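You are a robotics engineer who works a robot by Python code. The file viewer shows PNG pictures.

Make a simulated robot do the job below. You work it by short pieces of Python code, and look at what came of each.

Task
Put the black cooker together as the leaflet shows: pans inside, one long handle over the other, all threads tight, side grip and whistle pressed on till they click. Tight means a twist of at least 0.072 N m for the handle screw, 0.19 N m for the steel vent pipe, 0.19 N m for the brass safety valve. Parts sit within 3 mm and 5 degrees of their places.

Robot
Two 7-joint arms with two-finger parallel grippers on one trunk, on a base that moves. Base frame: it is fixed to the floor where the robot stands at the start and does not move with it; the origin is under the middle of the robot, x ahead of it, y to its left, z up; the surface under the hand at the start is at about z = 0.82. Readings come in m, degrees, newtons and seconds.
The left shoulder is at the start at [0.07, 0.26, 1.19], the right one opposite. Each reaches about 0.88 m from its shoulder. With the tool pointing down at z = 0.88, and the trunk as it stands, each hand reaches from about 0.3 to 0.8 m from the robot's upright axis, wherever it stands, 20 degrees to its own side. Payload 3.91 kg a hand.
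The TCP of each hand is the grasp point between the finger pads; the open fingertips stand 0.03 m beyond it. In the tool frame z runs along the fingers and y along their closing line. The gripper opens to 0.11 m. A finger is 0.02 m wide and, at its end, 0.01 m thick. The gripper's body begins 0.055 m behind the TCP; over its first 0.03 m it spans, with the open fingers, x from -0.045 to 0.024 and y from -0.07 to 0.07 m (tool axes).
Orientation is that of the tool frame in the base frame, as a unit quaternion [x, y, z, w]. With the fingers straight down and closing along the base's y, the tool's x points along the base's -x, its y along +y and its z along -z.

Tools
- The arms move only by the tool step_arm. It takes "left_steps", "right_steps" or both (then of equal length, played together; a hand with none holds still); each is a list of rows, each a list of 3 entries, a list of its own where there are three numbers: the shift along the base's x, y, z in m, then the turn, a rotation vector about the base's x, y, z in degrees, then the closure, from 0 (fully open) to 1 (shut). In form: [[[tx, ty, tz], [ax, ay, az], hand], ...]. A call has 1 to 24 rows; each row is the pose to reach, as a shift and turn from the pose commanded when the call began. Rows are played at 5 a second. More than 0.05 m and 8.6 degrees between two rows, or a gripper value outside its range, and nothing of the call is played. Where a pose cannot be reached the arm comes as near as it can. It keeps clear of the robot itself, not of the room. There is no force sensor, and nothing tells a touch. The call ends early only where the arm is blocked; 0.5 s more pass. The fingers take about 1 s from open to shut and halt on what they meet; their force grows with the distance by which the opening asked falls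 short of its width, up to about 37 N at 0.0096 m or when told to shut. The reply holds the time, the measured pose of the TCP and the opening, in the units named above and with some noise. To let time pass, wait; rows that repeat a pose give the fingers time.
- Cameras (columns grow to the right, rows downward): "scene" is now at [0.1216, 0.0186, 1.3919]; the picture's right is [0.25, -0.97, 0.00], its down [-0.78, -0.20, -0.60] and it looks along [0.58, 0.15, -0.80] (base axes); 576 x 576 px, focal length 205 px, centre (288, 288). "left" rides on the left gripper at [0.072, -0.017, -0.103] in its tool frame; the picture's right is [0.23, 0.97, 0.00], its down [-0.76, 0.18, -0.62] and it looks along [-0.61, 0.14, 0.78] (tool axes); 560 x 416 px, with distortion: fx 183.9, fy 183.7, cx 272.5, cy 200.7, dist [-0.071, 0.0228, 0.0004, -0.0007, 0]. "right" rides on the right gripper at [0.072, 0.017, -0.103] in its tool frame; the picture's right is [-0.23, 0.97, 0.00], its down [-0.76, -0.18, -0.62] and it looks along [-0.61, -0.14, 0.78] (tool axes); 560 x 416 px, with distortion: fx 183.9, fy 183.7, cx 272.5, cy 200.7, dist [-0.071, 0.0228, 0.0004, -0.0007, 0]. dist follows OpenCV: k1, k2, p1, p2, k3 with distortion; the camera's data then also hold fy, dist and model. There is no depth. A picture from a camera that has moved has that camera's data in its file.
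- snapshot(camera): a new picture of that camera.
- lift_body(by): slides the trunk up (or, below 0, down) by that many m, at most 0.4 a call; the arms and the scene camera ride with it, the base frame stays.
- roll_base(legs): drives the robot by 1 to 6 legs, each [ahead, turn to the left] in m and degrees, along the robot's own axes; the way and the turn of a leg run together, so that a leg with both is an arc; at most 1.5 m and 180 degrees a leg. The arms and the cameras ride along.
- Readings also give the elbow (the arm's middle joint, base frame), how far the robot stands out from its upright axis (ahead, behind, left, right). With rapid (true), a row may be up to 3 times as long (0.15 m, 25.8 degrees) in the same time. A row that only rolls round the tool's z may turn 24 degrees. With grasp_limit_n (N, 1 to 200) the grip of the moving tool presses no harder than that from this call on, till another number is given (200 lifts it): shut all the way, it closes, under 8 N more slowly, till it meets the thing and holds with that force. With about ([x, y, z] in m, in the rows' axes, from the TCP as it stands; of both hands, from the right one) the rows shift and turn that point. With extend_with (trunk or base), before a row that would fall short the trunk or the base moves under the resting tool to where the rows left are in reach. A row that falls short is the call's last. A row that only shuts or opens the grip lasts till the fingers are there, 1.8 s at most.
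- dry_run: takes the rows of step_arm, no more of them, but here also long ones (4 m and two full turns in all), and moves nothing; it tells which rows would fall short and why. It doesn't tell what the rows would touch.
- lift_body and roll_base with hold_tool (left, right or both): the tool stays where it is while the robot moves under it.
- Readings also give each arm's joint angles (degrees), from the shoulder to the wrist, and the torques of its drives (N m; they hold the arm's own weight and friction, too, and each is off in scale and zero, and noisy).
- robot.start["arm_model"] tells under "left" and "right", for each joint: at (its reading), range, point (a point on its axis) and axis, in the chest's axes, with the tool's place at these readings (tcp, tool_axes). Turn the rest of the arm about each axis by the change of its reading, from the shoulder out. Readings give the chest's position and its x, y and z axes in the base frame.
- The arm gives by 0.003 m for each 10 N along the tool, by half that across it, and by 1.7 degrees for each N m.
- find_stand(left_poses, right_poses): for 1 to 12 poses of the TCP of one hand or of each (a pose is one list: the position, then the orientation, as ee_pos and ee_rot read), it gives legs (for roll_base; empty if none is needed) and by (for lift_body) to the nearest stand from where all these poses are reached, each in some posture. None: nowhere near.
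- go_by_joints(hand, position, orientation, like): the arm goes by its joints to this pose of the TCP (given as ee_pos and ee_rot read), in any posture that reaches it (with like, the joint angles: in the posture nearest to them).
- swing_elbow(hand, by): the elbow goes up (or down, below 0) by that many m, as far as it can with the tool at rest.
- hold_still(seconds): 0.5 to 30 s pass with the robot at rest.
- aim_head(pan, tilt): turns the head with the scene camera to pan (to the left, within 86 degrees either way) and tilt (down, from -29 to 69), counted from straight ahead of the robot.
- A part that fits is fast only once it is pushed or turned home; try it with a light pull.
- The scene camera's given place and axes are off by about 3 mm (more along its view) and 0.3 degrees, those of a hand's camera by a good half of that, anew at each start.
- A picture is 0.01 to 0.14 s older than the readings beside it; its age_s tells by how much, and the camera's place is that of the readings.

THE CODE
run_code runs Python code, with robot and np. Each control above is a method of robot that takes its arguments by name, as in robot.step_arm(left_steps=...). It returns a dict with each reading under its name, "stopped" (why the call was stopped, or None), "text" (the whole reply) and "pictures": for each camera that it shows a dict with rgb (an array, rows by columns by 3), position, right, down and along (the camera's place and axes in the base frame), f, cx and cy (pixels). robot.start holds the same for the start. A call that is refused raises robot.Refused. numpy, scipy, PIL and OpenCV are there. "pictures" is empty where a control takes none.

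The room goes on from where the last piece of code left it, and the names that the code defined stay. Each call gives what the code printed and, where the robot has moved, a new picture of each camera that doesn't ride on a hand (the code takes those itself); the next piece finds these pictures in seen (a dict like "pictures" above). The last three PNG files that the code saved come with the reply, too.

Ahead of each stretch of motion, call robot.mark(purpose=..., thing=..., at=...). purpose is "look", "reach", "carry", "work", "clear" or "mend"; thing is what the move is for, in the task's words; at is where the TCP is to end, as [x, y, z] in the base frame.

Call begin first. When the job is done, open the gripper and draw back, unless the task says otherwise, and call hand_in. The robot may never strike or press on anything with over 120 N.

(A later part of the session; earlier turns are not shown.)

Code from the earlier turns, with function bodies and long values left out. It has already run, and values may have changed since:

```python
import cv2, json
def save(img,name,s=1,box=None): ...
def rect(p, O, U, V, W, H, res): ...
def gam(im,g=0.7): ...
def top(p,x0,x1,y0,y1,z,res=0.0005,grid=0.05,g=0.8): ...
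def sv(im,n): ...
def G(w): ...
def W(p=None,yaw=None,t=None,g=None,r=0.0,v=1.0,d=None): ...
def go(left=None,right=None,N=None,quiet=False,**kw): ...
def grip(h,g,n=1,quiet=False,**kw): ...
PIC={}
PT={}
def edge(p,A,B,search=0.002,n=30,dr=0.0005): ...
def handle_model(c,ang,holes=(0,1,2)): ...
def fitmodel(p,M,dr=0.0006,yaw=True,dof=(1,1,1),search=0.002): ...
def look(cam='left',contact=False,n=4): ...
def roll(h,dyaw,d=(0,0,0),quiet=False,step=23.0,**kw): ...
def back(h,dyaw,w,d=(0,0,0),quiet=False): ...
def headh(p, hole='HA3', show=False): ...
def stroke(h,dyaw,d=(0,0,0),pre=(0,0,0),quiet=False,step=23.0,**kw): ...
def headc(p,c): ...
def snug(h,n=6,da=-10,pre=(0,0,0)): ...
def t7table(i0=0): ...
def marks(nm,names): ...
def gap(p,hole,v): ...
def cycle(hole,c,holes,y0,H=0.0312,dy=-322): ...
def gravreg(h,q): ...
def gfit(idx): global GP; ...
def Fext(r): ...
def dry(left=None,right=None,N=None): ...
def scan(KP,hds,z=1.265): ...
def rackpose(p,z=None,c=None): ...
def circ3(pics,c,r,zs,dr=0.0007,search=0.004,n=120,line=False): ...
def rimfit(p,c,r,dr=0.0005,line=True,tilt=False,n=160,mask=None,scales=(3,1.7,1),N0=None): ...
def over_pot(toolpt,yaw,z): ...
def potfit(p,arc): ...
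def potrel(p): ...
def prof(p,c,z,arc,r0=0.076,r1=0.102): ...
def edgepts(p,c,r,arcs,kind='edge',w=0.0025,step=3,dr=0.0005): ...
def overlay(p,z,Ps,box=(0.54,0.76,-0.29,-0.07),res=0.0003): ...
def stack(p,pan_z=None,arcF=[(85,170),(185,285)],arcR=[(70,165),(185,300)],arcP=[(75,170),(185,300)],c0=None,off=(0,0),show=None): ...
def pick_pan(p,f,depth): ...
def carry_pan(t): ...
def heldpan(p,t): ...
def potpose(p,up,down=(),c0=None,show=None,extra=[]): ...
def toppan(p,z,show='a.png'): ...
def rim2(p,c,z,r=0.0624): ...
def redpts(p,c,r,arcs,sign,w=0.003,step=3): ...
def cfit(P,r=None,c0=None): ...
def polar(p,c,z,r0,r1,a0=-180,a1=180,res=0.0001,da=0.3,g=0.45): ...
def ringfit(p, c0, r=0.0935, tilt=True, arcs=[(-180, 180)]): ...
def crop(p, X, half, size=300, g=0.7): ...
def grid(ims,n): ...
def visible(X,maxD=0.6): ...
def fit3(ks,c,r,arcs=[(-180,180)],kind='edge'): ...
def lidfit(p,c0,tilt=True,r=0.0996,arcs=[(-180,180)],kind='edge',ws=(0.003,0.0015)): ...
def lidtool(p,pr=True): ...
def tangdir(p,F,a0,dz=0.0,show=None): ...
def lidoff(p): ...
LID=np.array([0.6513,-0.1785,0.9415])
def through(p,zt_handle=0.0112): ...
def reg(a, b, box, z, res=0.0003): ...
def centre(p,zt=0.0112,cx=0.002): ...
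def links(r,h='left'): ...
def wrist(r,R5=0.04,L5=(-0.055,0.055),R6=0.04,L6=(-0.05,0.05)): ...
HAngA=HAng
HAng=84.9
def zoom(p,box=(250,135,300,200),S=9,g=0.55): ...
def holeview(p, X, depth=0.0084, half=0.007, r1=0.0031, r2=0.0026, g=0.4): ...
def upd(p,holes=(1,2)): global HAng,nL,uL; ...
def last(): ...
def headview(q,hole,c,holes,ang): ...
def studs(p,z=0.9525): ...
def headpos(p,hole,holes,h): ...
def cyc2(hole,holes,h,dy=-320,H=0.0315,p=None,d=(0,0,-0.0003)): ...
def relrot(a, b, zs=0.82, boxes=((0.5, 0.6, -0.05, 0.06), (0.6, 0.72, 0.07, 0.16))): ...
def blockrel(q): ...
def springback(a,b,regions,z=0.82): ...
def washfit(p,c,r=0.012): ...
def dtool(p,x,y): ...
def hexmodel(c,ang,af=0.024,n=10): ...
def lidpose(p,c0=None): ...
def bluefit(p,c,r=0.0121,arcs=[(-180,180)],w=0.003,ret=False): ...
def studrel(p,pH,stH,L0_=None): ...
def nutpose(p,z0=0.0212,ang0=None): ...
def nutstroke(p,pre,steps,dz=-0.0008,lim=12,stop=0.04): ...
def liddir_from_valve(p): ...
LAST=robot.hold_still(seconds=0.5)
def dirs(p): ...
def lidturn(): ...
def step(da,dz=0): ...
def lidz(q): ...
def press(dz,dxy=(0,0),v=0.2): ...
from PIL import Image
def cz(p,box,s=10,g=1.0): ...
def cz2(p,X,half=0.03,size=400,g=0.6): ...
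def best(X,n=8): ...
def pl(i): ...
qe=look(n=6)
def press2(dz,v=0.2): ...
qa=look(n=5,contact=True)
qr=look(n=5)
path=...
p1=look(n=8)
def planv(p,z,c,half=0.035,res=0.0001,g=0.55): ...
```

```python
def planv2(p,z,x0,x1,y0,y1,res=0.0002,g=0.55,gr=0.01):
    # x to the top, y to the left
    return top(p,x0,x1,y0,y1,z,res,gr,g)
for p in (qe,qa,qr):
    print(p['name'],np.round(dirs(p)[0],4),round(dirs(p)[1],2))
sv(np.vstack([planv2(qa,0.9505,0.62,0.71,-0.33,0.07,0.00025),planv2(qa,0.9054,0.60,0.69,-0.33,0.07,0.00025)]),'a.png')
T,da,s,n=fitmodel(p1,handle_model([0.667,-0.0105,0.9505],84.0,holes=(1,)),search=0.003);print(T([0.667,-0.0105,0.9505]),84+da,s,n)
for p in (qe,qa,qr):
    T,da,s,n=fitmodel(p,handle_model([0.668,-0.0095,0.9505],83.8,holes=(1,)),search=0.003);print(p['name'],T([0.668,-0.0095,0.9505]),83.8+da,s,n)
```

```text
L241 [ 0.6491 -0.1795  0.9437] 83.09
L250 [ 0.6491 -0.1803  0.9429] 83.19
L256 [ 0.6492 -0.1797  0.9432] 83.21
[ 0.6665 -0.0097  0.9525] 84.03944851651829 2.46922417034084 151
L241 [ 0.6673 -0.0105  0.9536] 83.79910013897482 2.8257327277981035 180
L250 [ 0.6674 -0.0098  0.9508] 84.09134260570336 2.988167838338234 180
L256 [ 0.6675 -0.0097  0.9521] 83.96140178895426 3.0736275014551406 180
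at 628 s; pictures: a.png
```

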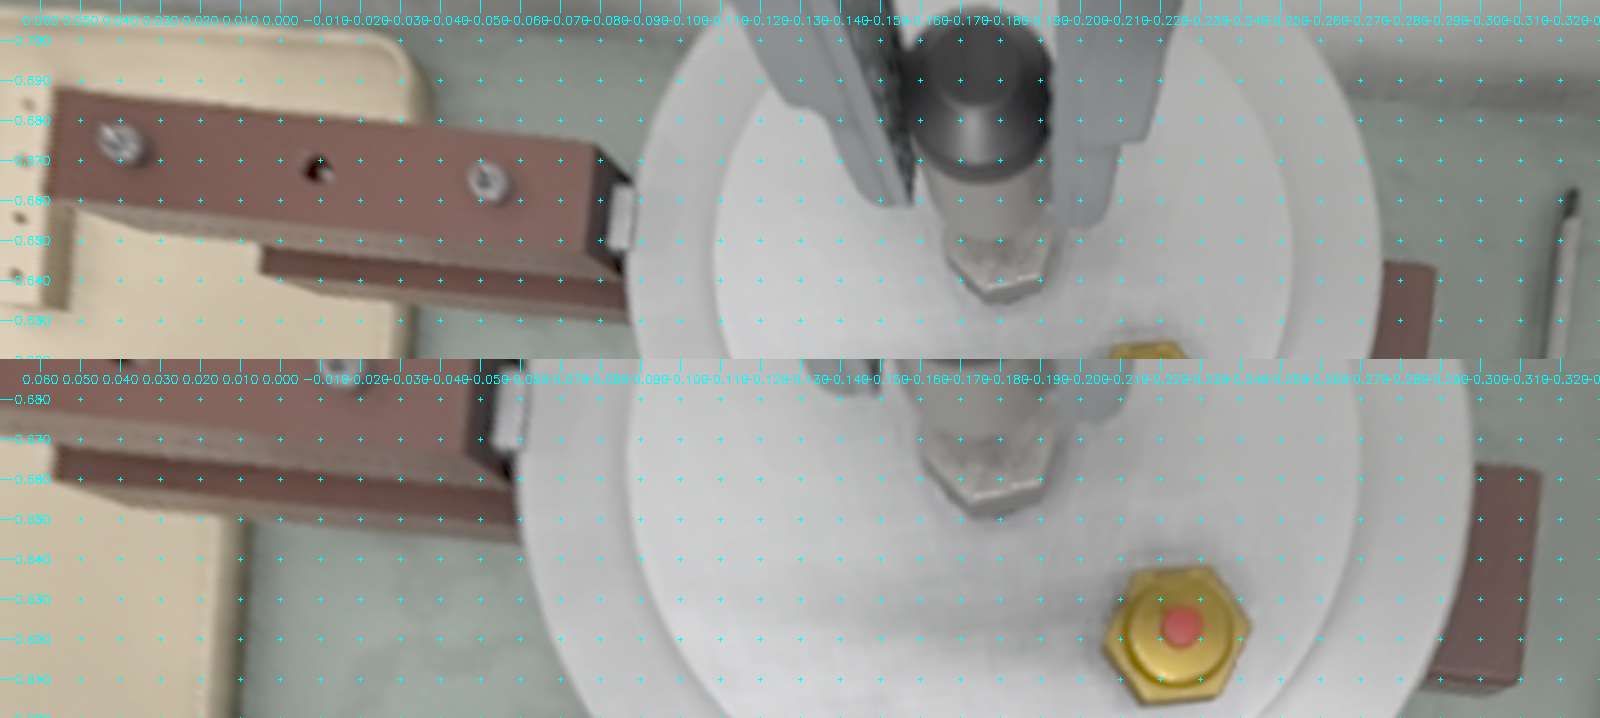

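```python
for p in (qe,qa,qr):
    c=dirs(p)[0];dz=c[2]-0.9425
    A=edge(p,[0.6595,0.050,0.9054+dz],[0.6487,-0.052,0.9054+dz],search=0.0022)
    B=edge(p,[0.6597,0.050,0.9505+dz],[0.6490,-0.052,0.9505+dz],search=0.0022)
    S=edge(p,[0.655,-0.3143,0.9054+dz],[0.615,-0.3100,0.9054+dz],search=0.0028,n=16)
    m=(S[0]+S[1])/2
    print(p['name'],'A',np.round(A[0][:2],4),np.round(A[1][:2],4),round(A[2],2),'| B',np.round(B[0][:2],4),np.round(B[1][:2],4),round(B[2],2),'| grip edge to lid centre %.1f'%(np.dot((c-m)[:2],[np.cos(np.radians(84)),np.sin(np.radians(84))])*1e3))
path=[W(p=[0.668,0.055,1.04],r=0.02,g=G(0.06)),W(p=[0.58,0.08,1.12],yaw=-35,g=0.0)]
print(dry(left=path))
robot.mark(purpose="clear",thing="black cooker",at=[0.58,0.08,1.12])
go(left=path)
pf=look(n=8);psf=look('scene',n=10);pr=look('right',n=8)
save(gam(pf['rgb'],0.7),'a.png',2.2)
save(gam(psf['rgb'],0.7),'b.png',9,(220,215,370,305))
save(gam(pr['rgb'],0.7),'c.png',2.2)
```

```text
L241 A [0.66   0.0499] [ 0.6496 -0.0521] -95.81 | B [0.6609 0.0499] [ 0.6494 -0.052 ] -96.44 | grip edge to lid centre 133.1
L250 A [0.659  0.0501] [ 0.6491 -0.052 ] -95.53 | B [0.6597 0.05  ] [ 0.6488 -0.052 ] -96.08 | grip edge to lid centre 133.0
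L256 A [0.6595 0.05  ] [ 0.6493 -0.0521] -95.72 | B [0.6604 0.0499] [ 0.6494 -0.052 ] -96.15 | grip edge to lid centre 132.9
10 rows: every row is in reach
True
left p [0.5808 0.081  1.1193] err mm [ 0.8  1.  -0.7] yaw -35.0 (-0.02) tilt [ 0.29 -0.21] open 0.1075 
   q [127.1, 40.7, -122.0, 110.8, -74.7, 23.1, 145.4] tq [17.37, -5.54, 6.06, -2.18, -0.05, 0.17, 0.12] elb [0.4999, 0.3062, 1.4253]
   t 630.8 chest [-0.0006, -0.0002, 1.2546] stopped None
at 631 s; pictures: scene, a.png, b.png, c.png
```

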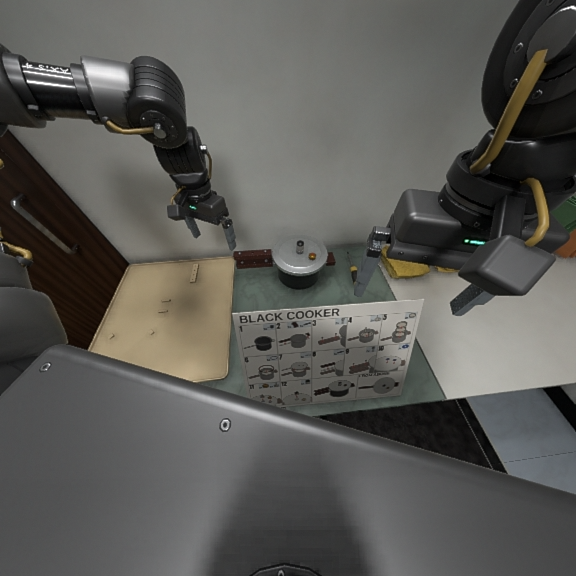

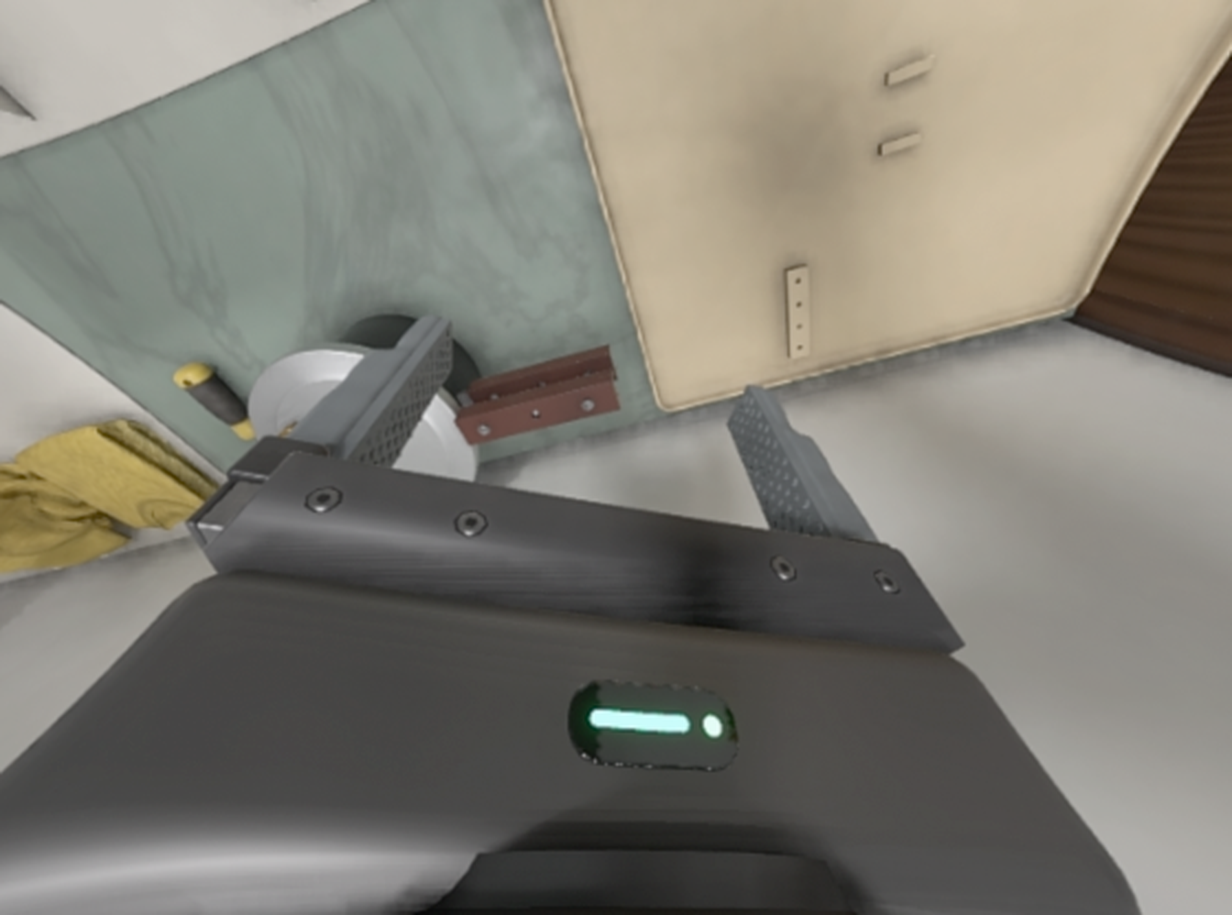

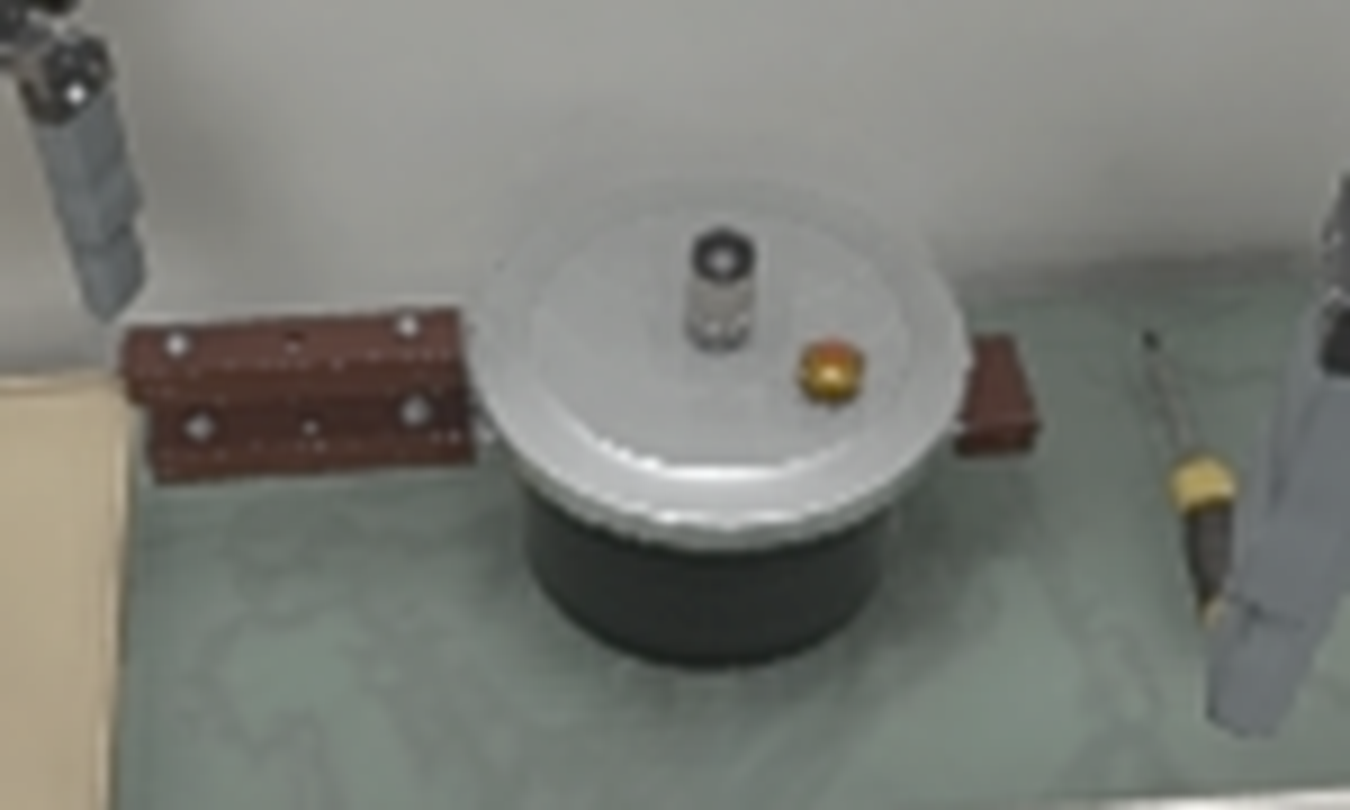

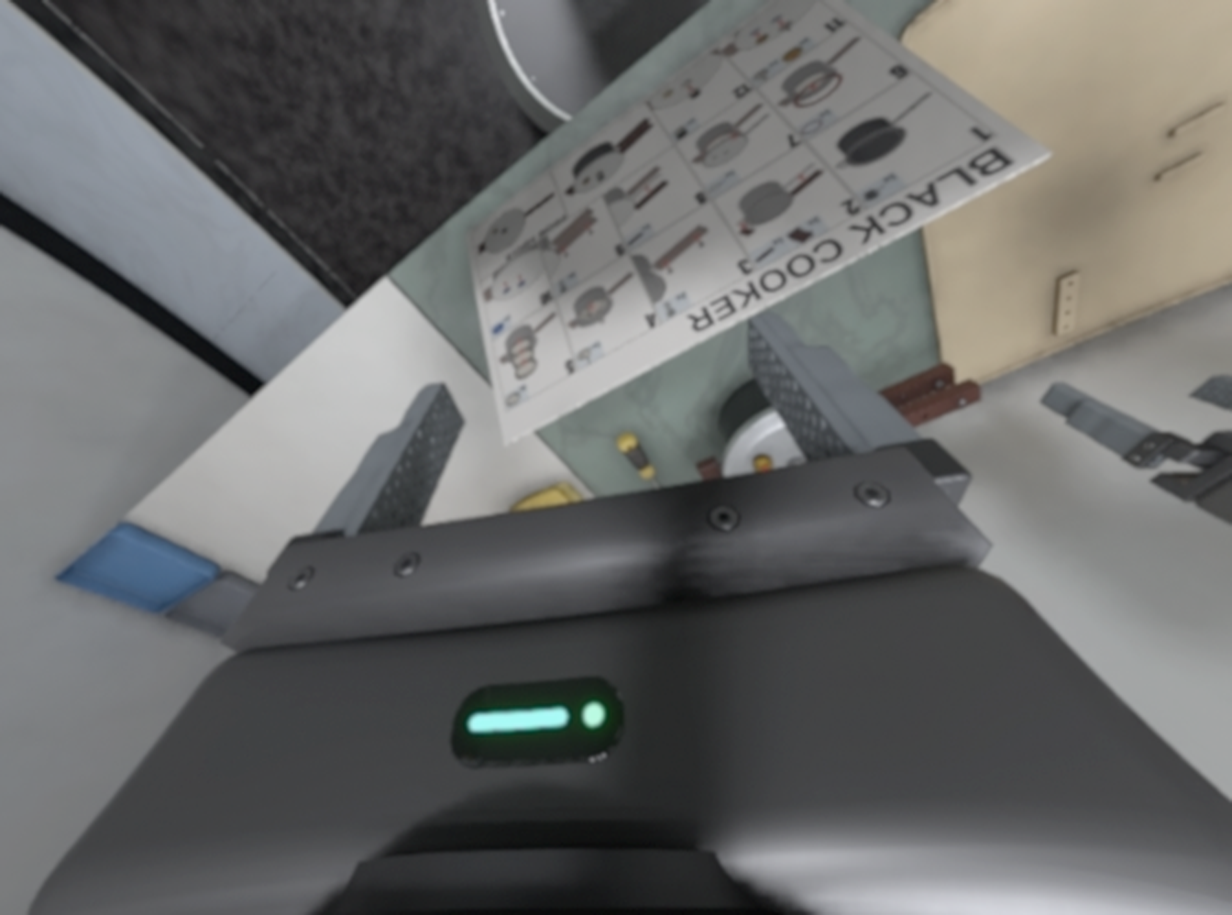

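```python
from scipy.optimize import least_squares
best_=[]
C=np.array([0.30,-0.18,0.98])
for nm,p in PIC.items():
    d=C-p['position'];D=np.linalg.norm(d)
    if p['position'][0]<0.27 and d@p['along']/D>0.5: best_.append((round(D,2),nm))
print(sorted(best_)[:10])
im=Image.fromarray(gam(pr['rgb'],0.7)).crop((200,0,490,210)).rotate(180).resize((1740,1260),Image.LANCZOS);im.save('a.png')
save(gam(psf['rgb'],0.7),'b.png',8,(235,300,425,410))
print(LAST['left_opening'],LAST['right_opening'])
```

```text
[(np.float64(0.35), 'R0'), (np.float64(0.41), 'R1'), (np.float64(0.41), 'R260'), (np.float64(0.41), 'R87'), (np.float64(0.49), 'S0'), (np.float64(0.53), 'S113'), (np.float64(0.53), 'S192'), (np.float64(0.53), 'S193'), (np.float64(0.53), 'S194'), (np.float64(0.53), 'S195')]
0.1075 0.1101
at 631 s; pictures: a.png, b.png
```

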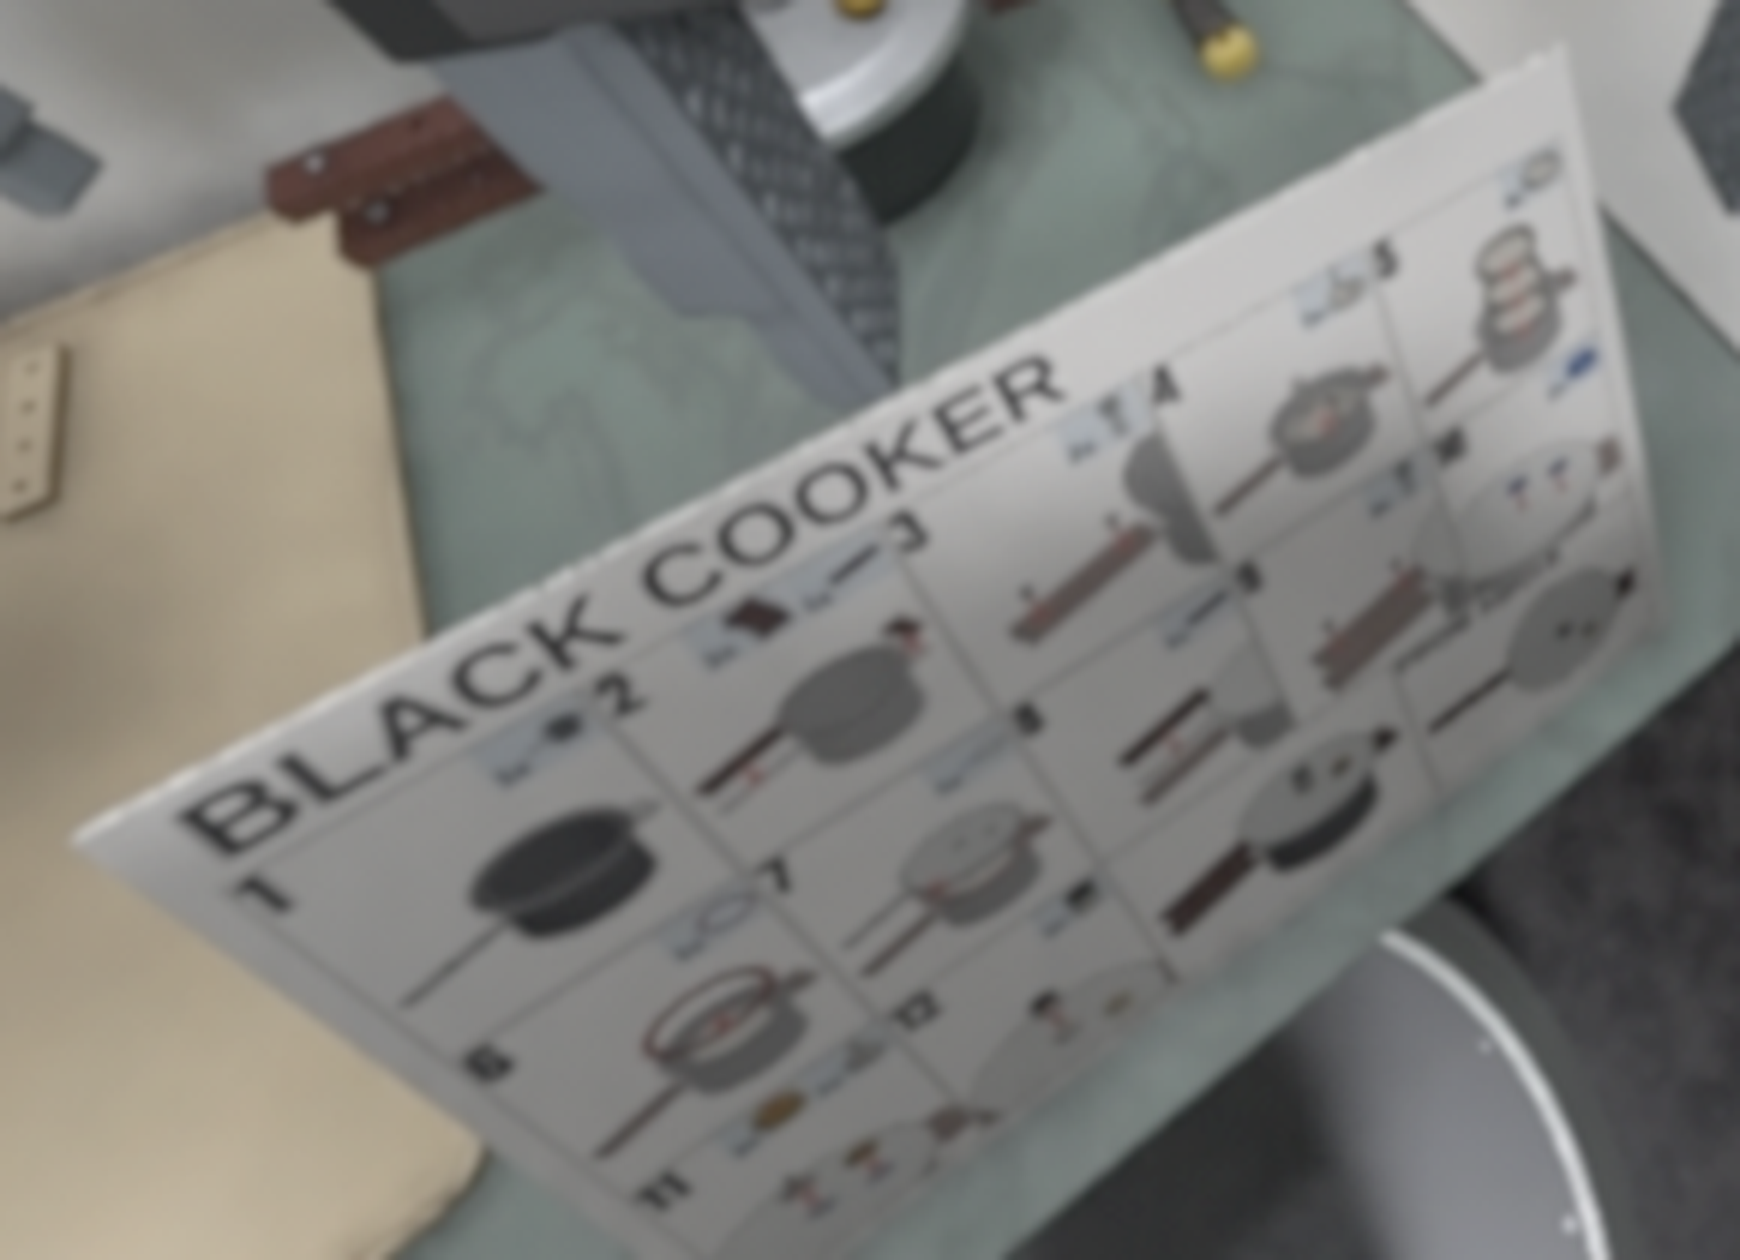

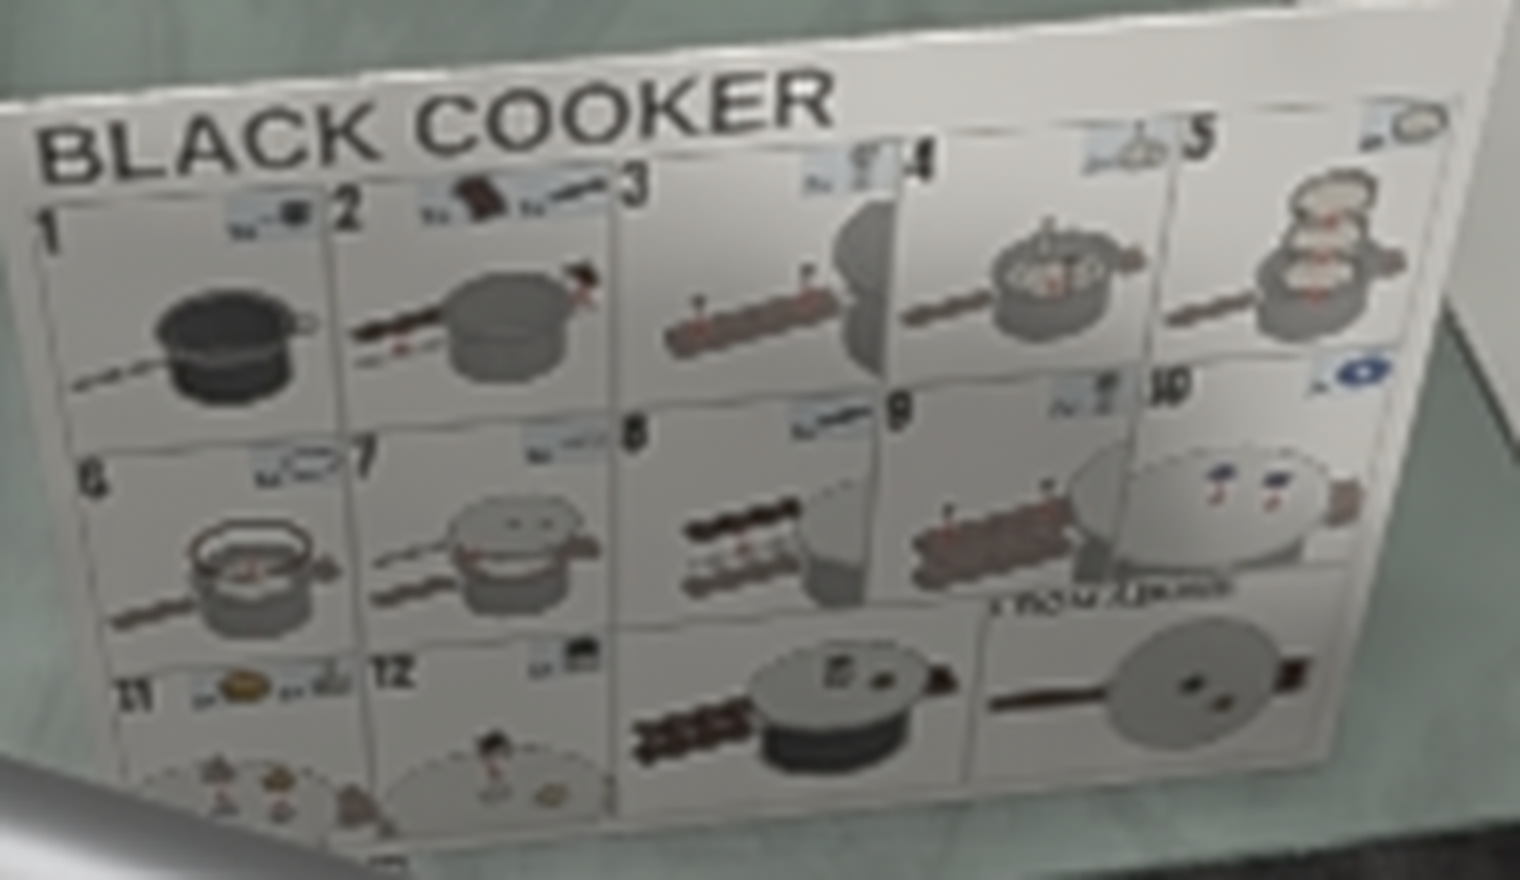

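Request:
hand_in()

```text
Handed in.
```

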